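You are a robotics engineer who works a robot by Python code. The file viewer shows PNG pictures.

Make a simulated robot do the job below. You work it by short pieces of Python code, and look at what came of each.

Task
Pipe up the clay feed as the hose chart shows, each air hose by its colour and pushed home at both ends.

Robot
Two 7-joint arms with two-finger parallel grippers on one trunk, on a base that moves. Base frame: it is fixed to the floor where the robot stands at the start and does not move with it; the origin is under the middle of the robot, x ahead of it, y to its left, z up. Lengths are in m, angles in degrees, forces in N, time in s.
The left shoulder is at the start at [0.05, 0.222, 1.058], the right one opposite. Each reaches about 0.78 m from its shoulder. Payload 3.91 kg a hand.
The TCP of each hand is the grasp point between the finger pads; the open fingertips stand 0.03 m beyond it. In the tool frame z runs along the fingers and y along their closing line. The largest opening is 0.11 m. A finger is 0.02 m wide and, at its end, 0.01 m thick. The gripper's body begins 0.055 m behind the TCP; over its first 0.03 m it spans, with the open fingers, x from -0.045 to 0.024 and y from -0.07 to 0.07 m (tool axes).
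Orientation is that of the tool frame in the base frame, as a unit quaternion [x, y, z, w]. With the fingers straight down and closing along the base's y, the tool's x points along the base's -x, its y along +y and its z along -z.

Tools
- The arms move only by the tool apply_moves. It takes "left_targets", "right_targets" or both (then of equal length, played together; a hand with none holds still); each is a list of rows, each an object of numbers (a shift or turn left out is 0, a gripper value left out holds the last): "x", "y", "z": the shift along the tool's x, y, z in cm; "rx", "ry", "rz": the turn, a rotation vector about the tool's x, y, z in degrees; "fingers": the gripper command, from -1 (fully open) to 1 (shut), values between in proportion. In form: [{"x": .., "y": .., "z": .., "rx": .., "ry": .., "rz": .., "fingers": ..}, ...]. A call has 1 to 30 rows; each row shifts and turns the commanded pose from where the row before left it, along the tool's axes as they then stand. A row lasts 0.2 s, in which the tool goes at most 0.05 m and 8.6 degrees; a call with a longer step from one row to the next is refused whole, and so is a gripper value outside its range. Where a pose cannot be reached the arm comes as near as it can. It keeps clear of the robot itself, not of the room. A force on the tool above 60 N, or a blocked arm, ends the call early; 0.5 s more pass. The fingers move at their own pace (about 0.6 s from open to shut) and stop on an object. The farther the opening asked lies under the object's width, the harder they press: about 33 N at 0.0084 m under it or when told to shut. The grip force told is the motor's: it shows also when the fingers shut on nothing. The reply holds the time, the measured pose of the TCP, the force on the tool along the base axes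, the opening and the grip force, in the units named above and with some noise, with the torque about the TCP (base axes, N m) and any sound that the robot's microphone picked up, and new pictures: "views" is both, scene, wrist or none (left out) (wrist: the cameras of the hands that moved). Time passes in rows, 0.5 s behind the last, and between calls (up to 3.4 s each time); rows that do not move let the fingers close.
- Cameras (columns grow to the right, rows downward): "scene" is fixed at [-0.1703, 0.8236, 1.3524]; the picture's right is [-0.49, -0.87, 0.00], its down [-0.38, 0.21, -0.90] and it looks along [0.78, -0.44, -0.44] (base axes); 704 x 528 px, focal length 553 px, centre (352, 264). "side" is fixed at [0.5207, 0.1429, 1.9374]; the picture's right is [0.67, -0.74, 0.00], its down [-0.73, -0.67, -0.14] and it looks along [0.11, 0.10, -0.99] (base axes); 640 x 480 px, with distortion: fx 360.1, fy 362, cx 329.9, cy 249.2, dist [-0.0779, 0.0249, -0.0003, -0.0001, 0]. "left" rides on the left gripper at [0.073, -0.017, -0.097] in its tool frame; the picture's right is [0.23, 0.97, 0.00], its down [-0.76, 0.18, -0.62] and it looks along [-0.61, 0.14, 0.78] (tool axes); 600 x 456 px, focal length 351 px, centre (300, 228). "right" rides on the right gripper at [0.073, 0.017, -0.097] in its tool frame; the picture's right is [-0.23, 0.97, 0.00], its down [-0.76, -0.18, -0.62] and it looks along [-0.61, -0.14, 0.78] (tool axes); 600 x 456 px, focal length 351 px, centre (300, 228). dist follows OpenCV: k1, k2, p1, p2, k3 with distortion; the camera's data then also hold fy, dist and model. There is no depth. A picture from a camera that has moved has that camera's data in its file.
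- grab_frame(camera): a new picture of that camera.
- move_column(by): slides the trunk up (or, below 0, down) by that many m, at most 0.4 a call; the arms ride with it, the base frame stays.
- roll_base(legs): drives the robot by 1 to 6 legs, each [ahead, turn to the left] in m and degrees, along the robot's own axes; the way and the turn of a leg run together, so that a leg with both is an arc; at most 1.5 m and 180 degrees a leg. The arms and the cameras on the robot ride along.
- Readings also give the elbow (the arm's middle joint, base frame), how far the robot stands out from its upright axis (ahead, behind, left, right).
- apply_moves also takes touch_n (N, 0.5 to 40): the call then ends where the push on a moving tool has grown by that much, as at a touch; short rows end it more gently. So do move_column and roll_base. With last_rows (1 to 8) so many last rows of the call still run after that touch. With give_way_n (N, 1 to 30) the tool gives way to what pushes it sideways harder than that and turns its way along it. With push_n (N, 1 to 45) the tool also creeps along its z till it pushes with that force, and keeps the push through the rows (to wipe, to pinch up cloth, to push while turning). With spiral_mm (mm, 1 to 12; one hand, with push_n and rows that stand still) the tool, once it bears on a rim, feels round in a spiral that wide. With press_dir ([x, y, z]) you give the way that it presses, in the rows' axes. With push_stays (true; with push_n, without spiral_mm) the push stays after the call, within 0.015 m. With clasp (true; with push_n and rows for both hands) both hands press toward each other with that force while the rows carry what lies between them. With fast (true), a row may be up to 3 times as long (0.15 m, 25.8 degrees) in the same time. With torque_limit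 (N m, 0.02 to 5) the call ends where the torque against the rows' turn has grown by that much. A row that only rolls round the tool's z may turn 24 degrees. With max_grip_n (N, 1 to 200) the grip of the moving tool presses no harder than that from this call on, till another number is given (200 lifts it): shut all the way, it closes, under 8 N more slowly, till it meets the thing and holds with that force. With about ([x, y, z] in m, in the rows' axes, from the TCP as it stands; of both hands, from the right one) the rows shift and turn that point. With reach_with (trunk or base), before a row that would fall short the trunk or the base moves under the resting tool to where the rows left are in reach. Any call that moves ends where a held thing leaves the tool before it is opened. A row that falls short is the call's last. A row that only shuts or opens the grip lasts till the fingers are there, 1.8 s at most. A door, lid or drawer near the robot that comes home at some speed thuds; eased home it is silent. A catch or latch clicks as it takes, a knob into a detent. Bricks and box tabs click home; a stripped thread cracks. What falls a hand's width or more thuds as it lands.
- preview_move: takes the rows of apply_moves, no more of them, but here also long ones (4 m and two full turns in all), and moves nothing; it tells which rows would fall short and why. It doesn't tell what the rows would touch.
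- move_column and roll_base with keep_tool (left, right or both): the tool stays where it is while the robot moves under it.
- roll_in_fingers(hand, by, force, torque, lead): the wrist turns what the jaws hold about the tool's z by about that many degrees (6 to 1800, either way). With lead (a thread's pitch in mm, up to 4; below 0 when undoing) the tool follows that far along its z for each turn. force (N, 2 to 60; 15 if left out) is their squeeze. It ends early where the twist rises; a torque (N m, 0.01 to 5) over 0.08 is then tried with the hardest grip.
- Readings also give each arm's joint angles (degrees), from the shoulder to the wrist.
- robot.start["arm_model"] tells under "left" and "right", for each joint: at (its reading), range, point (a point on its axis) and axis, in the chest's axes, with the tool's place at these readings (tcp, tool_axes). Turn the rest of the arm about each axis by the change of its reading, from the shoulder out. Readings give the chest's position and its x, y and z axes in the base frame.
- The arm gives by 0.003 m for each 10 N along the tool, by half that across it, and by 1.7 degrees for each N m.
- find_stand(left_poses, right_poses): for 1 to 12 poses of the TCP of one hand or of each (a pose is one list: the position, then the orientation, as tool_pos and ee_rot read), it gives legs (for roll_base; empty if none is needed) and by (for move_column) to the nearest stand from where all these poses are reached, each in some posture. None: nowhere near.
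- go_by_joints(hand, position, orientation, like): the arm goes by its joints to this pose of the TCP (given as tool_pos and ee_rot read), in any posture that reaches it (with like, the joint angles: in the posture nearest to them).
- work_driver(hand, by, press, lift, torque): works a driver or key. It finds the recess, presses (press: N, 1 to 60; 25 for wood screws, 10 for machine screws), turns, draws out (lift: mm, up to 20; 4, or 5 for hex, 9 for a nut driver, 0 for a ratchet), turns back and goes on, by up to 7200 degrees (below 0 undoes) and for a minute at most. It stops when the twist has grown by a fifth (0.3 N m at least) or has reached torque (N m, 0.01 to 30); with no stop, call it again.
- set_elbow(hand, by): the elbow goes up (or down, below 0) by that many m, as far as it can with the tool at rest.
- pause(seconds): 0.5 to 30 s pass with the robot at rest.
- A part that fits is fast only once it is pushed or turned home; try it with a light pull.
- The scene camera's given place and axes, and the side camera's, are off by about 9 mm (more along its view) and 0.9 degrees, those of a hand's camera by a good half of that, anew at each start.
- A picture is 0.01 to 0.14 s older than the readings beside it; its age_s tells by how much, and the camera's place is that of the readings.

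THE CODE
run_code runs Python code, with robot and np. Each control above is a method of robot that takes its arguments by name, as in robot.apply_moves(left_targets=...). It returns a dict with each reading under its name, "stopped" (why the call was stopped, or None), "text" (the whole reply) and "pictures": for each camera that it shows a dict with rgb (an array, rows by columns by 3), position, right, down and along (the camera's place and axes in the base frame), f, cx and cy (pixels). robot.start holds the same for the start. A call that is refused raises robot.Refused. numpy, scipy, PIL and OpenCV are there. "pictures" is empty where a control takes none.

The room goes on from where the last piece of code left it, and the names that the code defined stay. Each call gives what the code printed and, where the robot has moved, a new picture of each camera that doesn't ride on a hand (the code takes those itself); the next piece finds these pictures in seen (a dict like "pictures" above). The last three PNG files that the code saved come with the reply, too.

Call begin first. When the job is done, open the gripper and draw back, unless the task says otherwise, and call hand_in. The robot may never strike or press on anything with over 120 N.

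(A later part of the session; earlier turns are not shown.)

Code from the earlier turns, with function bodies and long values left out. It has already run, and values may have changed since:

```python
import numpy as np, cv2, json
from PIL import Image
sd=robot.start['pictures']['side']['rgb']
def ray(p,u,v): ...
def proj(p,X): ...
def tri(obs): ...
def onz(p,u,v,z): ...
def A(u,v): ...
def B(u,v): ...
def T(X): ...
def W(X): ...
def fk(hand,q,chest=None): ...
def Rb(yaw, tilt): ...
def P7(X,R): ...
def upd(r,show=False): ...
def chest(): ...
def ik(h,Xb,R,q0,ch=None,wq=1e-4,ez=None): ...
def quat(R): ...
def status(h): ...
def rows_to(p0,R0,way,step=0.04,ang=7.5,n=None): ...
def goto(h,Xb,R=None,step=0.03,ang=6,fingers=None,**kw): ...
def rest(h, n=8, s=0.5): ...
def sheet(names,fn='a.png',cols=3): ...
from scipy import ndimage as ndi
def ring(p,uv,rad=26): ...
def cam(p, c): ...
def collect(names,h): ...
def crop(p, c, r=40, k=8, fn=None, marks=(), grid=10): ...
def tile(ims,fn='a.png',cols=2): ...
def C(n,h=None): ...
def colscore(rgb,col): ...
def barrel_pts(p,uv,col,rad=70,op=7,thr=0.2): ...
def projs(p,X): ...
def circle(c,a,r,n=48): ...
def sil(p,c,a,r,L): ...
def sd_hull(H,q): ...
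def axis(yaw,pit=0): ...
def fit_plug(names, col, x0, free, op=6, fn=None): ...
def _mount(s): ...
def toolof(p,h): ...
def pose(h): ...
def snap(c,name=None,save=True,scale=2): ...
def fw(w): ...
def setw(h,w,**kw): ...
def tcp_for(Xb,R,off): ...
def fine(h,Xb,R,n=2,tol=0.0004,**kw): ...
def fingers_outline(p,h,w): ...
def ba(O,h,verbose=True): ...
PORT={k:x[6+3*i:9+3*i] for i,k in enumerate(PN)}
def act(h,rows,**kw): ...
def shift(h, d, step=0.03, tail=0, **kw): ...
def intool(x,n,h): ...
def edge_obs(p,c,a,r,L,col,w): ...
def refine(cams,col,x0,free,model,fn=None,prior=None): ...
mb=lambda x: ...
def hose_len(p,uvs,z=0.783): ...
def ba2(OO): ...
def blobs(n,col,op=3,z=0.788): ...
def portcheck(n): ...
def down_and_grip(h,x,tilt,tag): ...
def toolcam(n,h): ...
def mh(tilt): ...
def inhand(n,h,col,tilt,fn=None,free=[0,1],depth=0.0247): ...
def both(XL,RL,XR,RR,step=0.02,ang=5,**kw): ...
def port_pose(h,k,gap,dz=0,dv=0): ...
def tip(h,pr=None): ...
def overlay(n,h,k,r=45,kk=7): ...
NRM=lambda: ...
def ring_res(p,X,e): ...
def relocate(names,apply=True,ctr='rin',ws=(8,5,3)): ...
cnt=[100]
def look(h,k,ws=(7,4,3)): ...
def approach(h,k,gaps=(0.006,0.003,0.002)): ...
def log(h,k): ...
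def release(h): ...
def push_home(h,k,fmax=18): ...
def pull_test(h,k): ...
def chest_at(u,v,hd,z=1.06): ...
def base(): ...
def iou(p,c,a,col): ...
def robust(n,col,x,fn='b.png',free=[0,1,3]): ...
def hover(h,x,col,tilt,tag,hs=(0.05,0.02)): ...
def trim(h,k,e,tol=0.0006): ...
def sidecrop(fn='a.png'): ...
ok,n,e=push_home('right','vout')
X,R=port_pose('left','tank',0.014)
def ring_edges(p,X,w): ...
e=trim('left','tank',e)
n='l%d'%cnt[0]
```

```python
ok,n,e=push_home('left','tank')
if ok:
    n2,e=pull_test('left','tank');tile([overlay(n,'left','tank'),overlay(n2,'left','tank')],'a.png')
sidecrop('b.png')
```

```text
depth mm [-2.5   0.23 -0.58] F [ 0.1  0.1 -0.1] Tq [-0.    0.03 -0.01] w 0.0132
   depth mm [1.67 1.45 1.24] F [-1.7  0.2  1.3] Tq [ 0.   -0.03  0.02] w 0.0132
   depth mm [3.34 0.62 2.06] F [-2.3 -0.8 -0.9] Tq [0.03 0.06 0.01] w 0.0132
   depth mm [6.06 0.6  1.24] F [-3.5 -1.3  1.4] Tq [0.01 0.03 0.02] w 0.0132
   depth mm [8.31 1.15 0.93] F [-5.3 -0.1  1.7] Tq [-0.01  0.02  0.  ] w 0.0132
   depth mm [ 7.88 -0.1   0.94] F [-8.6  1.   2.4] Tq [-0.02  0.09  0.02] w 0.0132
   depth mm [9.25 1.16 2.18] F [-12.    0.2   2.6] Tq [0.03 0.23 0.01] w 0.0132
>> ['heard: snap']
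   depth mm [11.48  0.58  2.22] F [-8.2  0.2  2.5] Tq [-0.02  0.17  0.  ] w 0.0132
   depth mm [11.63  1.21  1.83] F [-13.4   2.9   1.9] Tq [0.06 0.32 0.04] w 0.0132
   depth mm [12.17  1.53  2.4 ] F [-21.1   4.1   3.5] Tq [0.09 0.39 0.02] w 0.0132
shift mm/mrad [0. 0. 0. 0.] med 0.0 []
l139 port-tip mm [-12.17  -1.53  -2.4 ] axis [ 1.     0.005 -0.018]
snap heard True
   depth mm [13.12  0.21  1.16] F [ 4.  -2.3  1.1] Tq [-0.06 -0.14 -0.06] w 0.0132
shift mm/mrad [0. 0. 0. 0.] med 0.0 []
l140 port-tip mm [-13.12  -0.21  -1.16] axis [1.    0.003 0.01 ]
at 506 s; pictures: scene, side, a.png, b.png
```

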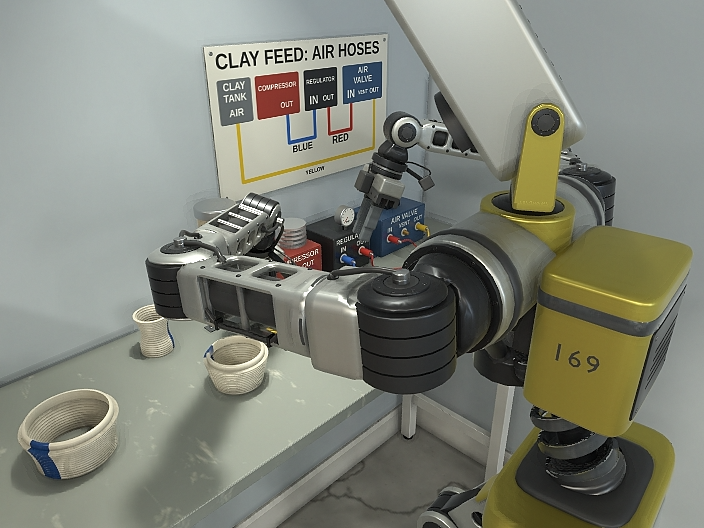

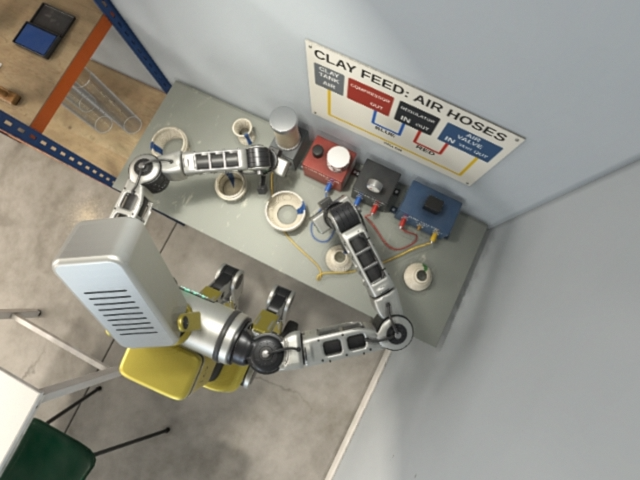

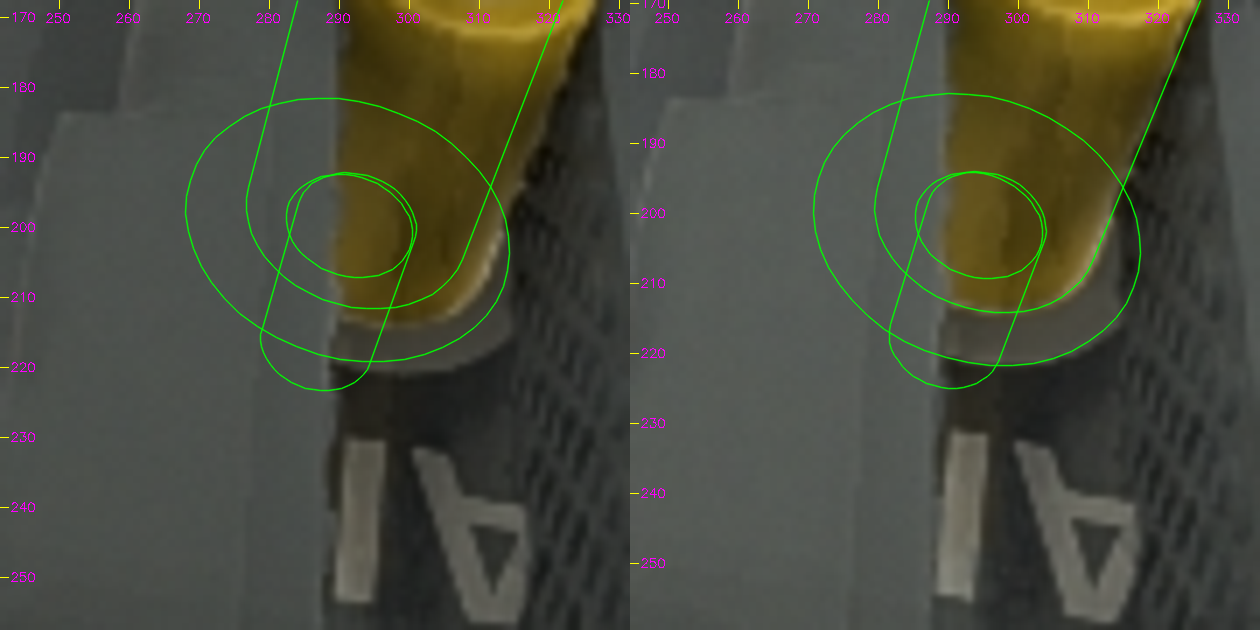

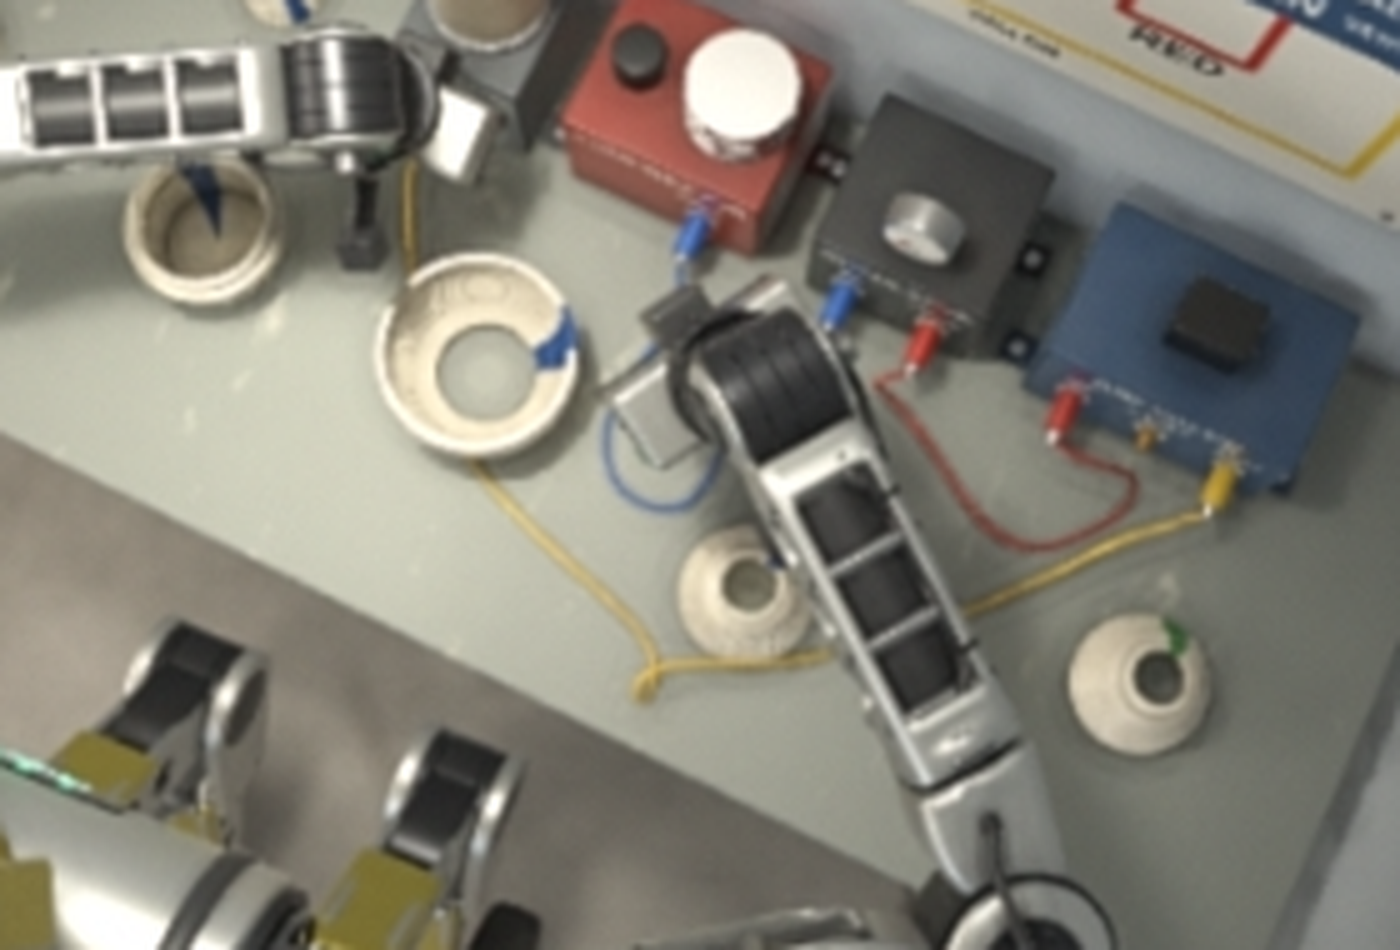

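```python
goto('right',[0.76,-0.08,1.0],Rb(20,18))
release('left')
goto('left',[0.77,0.36,0.99],Rb(0,18));setw('left',0.11)
goto('left',[0.78,0.31,0.95],Rb(-30,18));snap('left','l40')
goto('left',[0.70,0.45,1.02],Rb(0,18))
setw('right',0.11);goto('right',[0.78,-0.10,0.97],Rb(-5,20));snap('right','r44')
goto('right',[0.77,0.08,0.97],Rb(20,20));snap('right','r45',save=False)
goto('right',[0.63,-0.02,0.95],Rb(80,15));snap('right','r46');status('right');status('left')
for n,ks in[('l40',['tank','comp']),('r44',['rout','vin','vout']),('r45',['comp','rin','rout'])]:
    relocate([n],ctr=ks[0])
    for k in ks:
        col={'tank':'yellow','vout':'yellow','comp':'blue','rin':'blue','rout':'red','vin':'red'}[k]
        P=T(PORT[k]);x=refine([C(n)],col,[P[0]-0.0135,P[1],P[2],0,0,0.0074,0.0265],[0],mb);print(n,k,'gap barrel-face mm',round((P[0]-x[0]-0.01325)*1000,1))
```

```text
F before opening [ 0.8 -2.1  2.3]
left tcp [0.8446 0.3207 0.8947] z [ 0.311  0.002 -0.95 ] y [-0.005  1.     0.   ] F [ 0.3  0.3 -0.2] w 0.0282 g 0.0 q [88.2, 11.2, -89.6, 76.3, -107.7, 81.0, -117.7] el [0.63  0.564 1.075]
right tcp [ 0.6316 -0.024   0.9494] z [ 0.039  0.259 -0.965] y [-0.986  0.167  0.005] F [-0.8  0.5 -1. ] w 0.1096 g 0.1 q [77.6, 94.3, -66.4, 129.0, 107.8, -86.6, -40.1] el [ 0.389 -0.236  1.091]
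left tcp [0.7    0.4487 1.0194] z [ 0.307  0.001 -0.952] y [-0.003  1.    -0.   ] F [ 0.4  1.7 -0.8] w 0.1095 g 0.1 q [98.8, 43.7, -75.4, 119.0, -91.3, 99.2, -109.5] el [0.547 0.71  1.122]
shift mm/mrad [ 0.05  1.07  0.29 -0.53] med 0.08 [('l40', 'tank', 26), ('l40', 'comp', 53), ('l40', 'rout', 18)]
plug [0.8681 0.3206 0.8249 0.     0.     0.0074 0.0265] med 0.28 [61]
l40 tank gap barrel-face mm 1.2
plug [0.8693 0.1459 0.825  0.     0.     0.0074 0.0265] med 0.11 [35]
l40 comp gap barrel-face mm 0.5
shift mm/mrad [-0.65 -0.53 -0.76 -0.95] med 0.18 [('r44', 'rin', 53), ('r44', 'rout', 52), ('r44', 'vin', 52), ('r44', 'vout', 53)]
plug [ 0.8686 -0.0194  0.8242  0.      0.      0.0074  0.0265] med 0.19 [68]
r44 rout gap barrel-face mm 1.2
plug [ 0.869  -0.1195  0.824   0.      0.      0.0074  0.0265] med 0.18 [60]
r44 vin gap barrel-face mm 1.1
plug [ 0.8694 -0.2296  0.8241  0.      0.      0.0074  0.0265] med 0.12 [60]
r44 vout gap barrel-face mm 0.9
shift mm/mrad [ 1.25  1.5   2.67 -0.27] med 0.15 [('r45', 'comp', 53), ('r45', 'rin', 52), ('r45', 'rout', 53)]
plug [0.8694 0.1468 0.8269 0.     0.     0.0074 0.0265] med 0.16 [55]
r45 comp gap barrel-face mm 1.1
plug [0.8695 0.042  0.827  0.     0.     0.0074 0.0265] med 0.32 [60]
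r45 rin gap barrel-face mm 1.2
plug [ 0.8696 -0.0179  0.8269  0.      0.      0.0074  0.0265] med 0.25 [65]
r45 rout gap barrel-face mm 1.3
at 524 s; pictures: scene, side, l40.png, r44.png, r46.png
```

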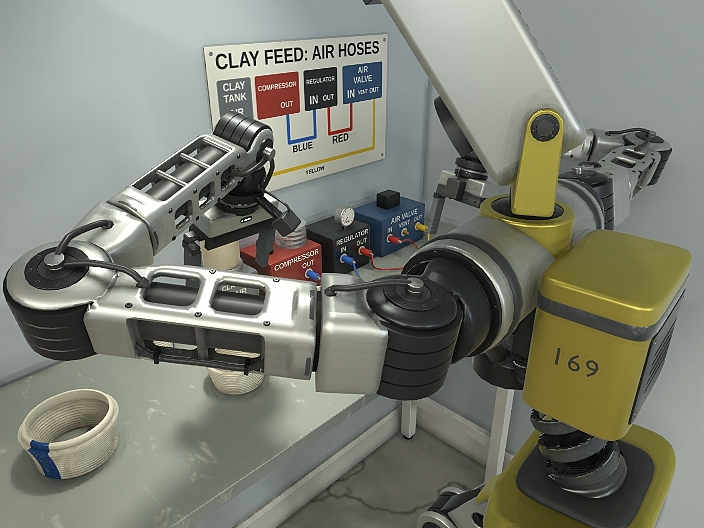

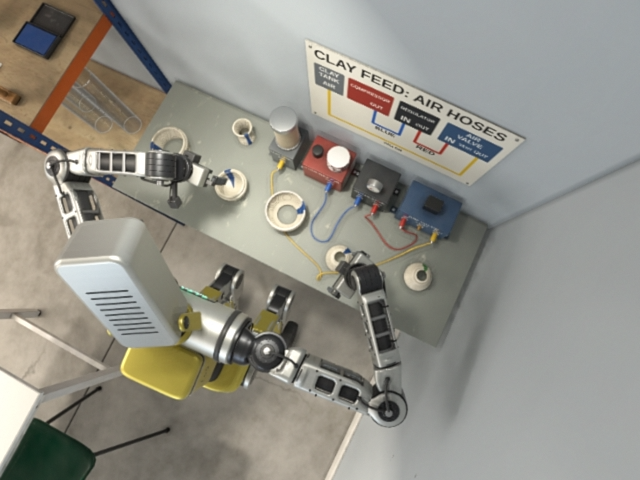

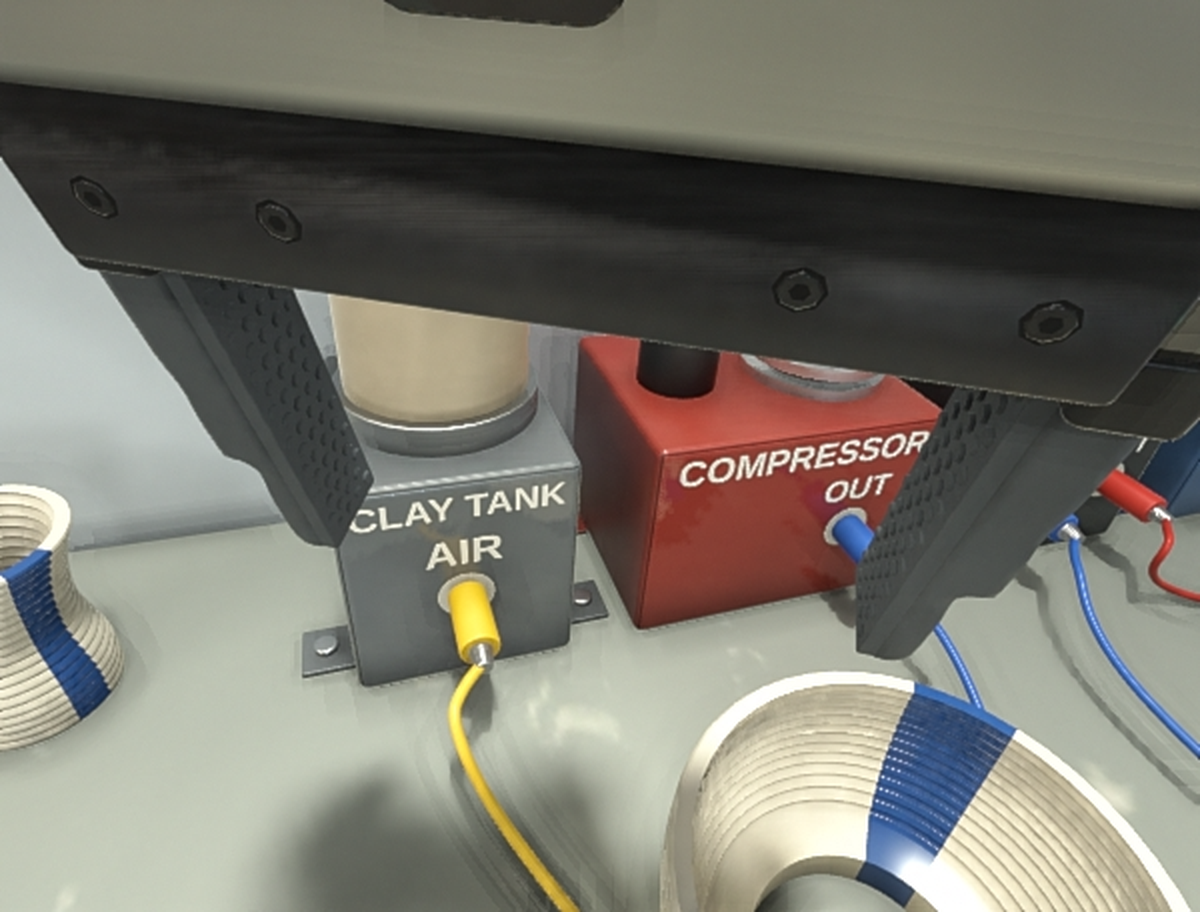

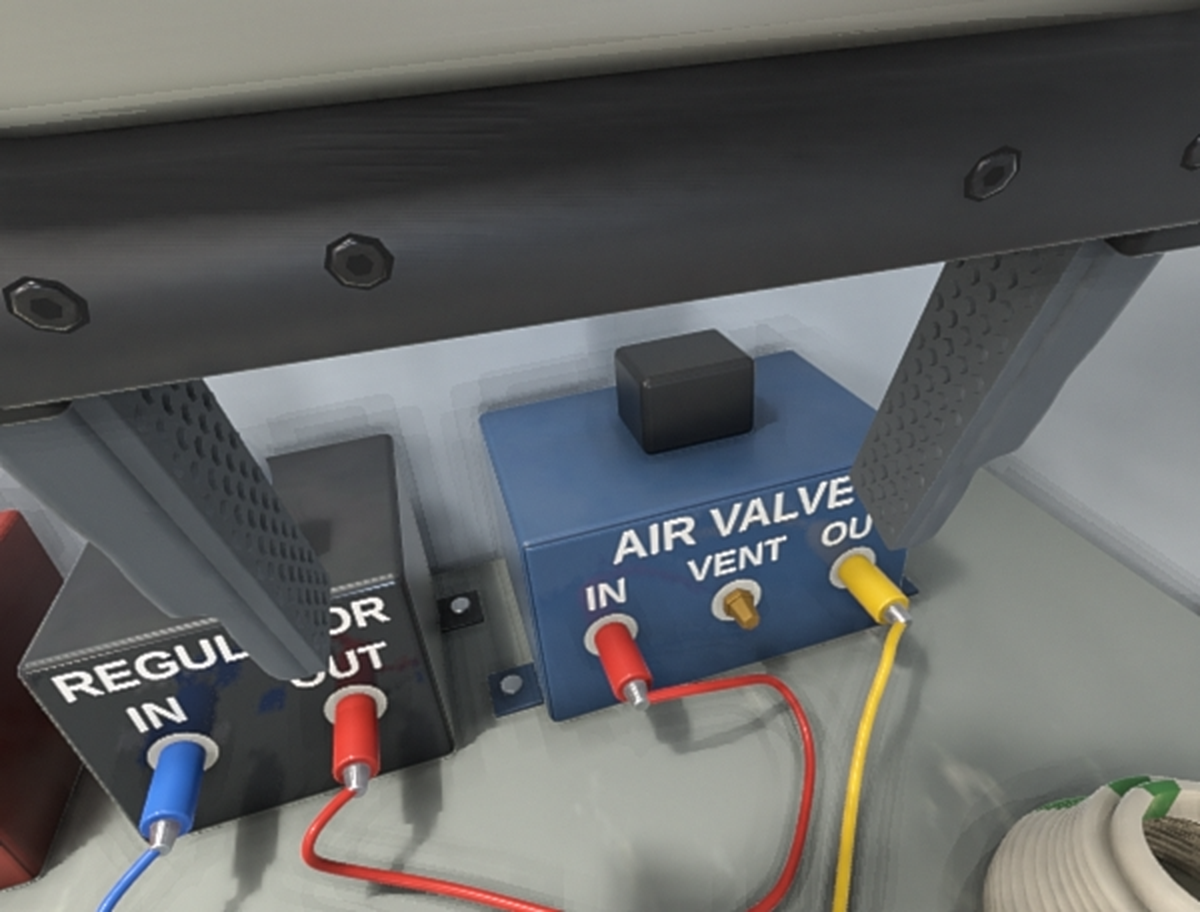

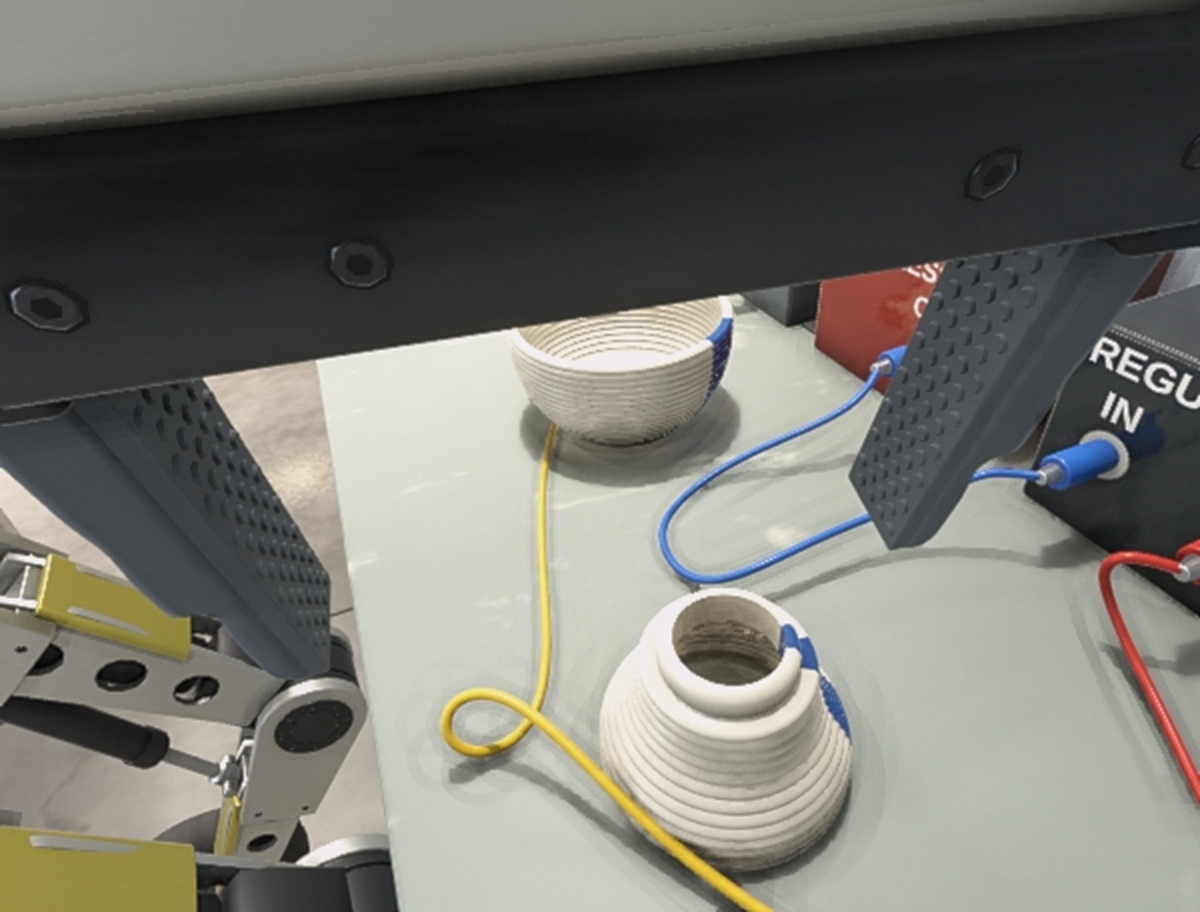

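```python
both([0.68,0.50,1.05],Rb(10,15),[0.68,-0.02,1.04],Rb(10,15))
r=upd(robot.roll_base(legs=[[-0.2,0]]));base();status('left');status('right')
upd(robot.pause(seconds=3))
p=snap('side',save=False)
a=sd[90:350,110:490];b=p['rgb'][90:350,110:490]
Image.fromarray(np.vstack([a,b])).resize((1140,1560),Image.LANCZOS).save('a.png')
for nme,(u,v) in {'ring':(170,146),'vase':(243,130),'pot3':(231,185),'bowl':(286,211),'pot1':(339,259),'pot2':(418,276)}.items():
    t=cv2.cvtColor(sd[v-14:v+14,u-14:u+14],cv2.COLOR_RGB2GRAY);s=cv2.cvtColor(p['rgb'][v-24:v+24,u-24:u+24],cv2.COLOR_RGB2GRAY)
    m=cv2.matchTemplate(s,t,cv2.TM_CCOEFF_NORMED);print(nme,np.array(np.unravel_index(m.argmax(),m.shape))-10,round(float(m.max()),3))
```

```text
base [0.103  0.2617] 4.3 [0.421, 0.293, 0.508, 0.578] 1.0864
left tcp [0.4757 0.4869 1.0522] z [ 0.253  0.05  -0.966] y [-0.178  0.984  0.004] F [-0.1  0.   1.2] w 0.1095 g 0.0 q [105.1, 51.9, -76.5, 119.6, -83.7, 103.4, -106.1] el [0.308 0.723 1.143]
right tcp [ 0.4768 -0.0342  1.0411] z [ 0.256  0.047 -0.965] y [-0.173  0.985  0.003] F [ 0.1  0.7 -0.4] w 0.1096 g 0.2 q [87.8, 79.3, -56.6, 124.9, 98.0, -104.2, 40.5] el [ 0.264 -0.239  1.094]
ring [0 0] 0.999
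vase [0 0] 0.999
pot3 [0 0] 0.999
bowl [0 0] 0.998
pot1 [0 0] 0.99
pot2 [0 0] 0.999
at 532 s; pictures: scene, side, a.png
```

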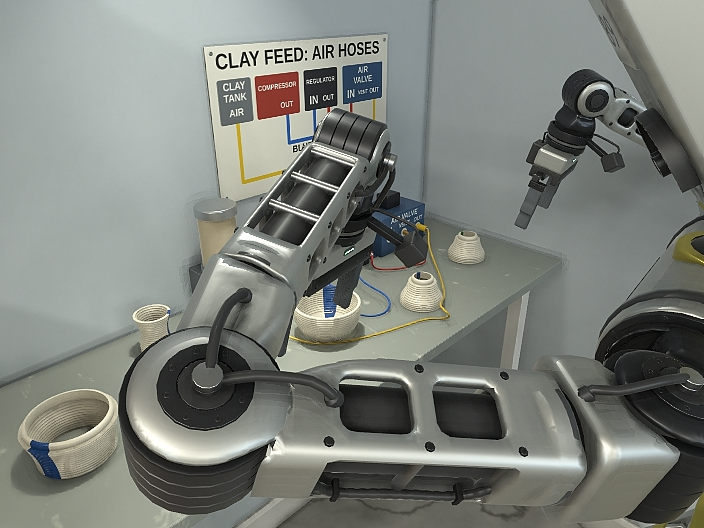

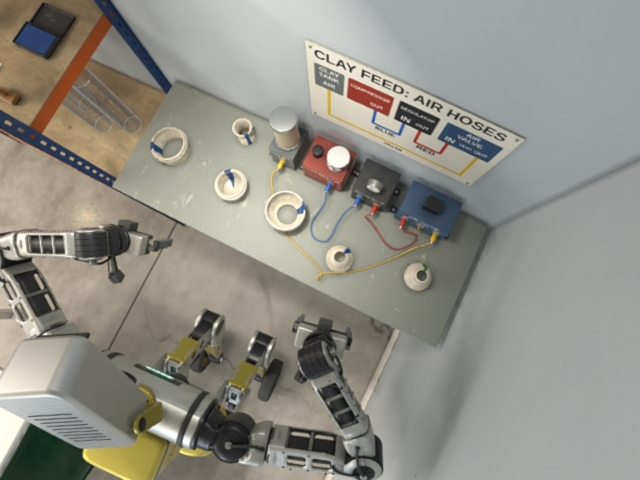

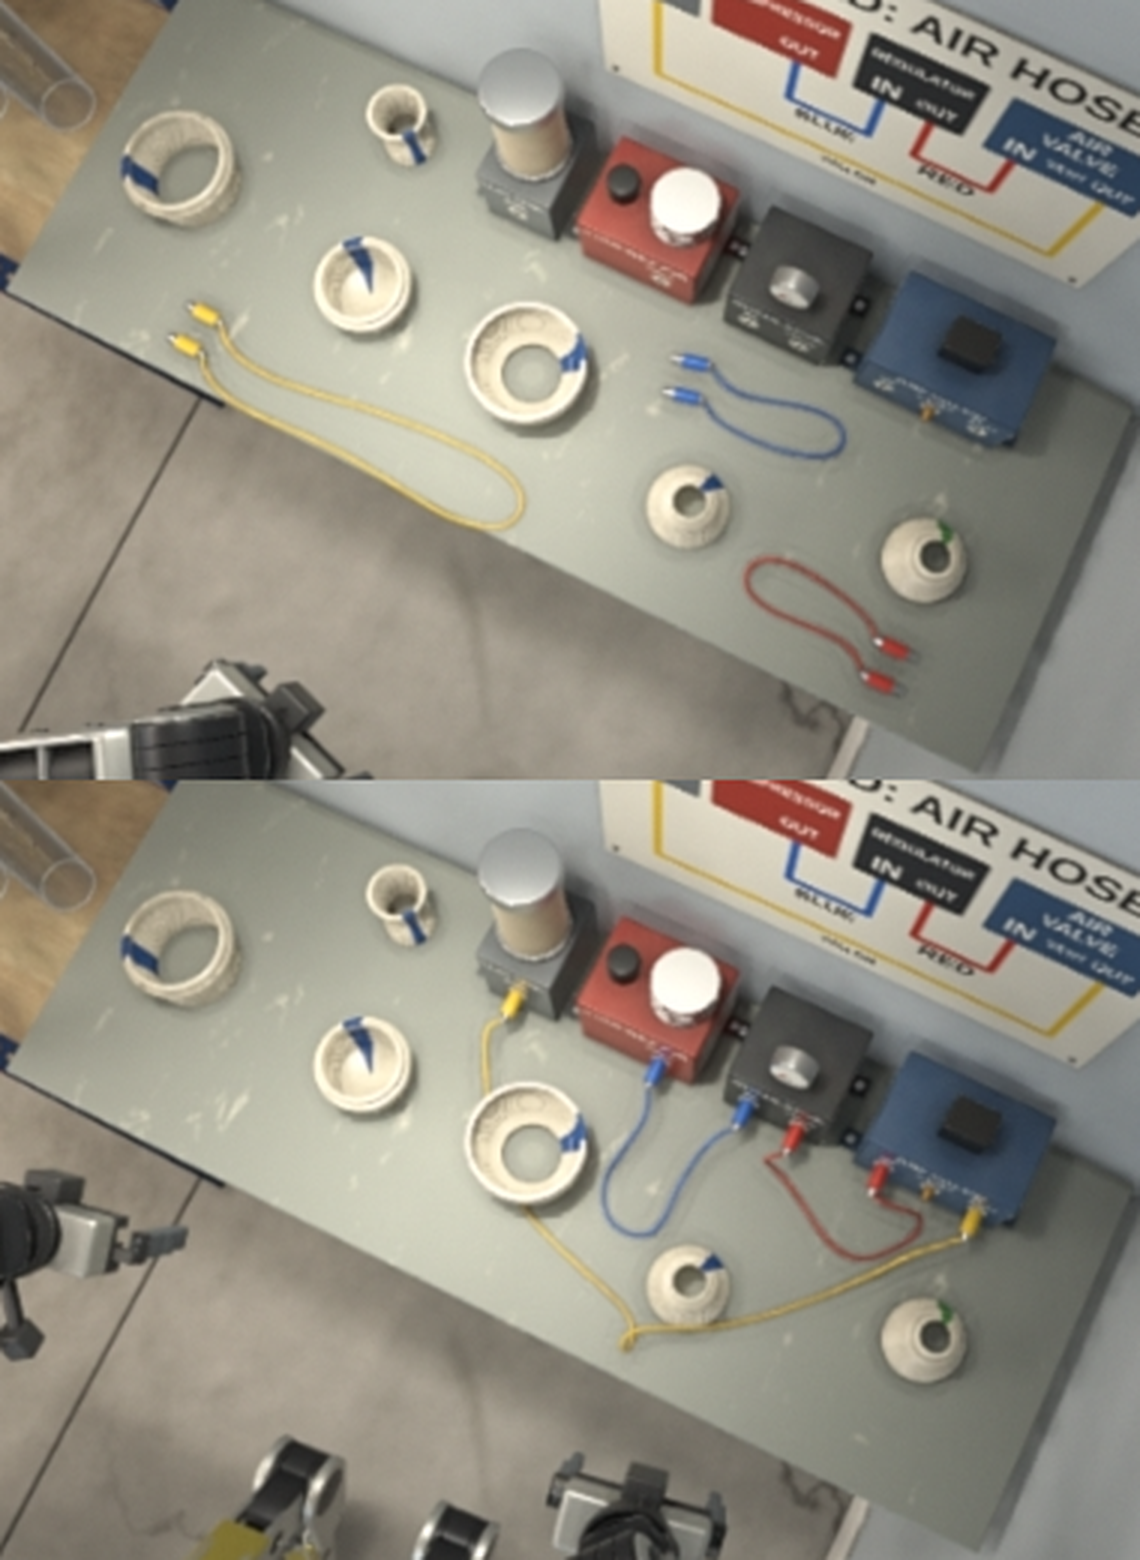

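Request:
hand_in()

```text
Handed in.
```

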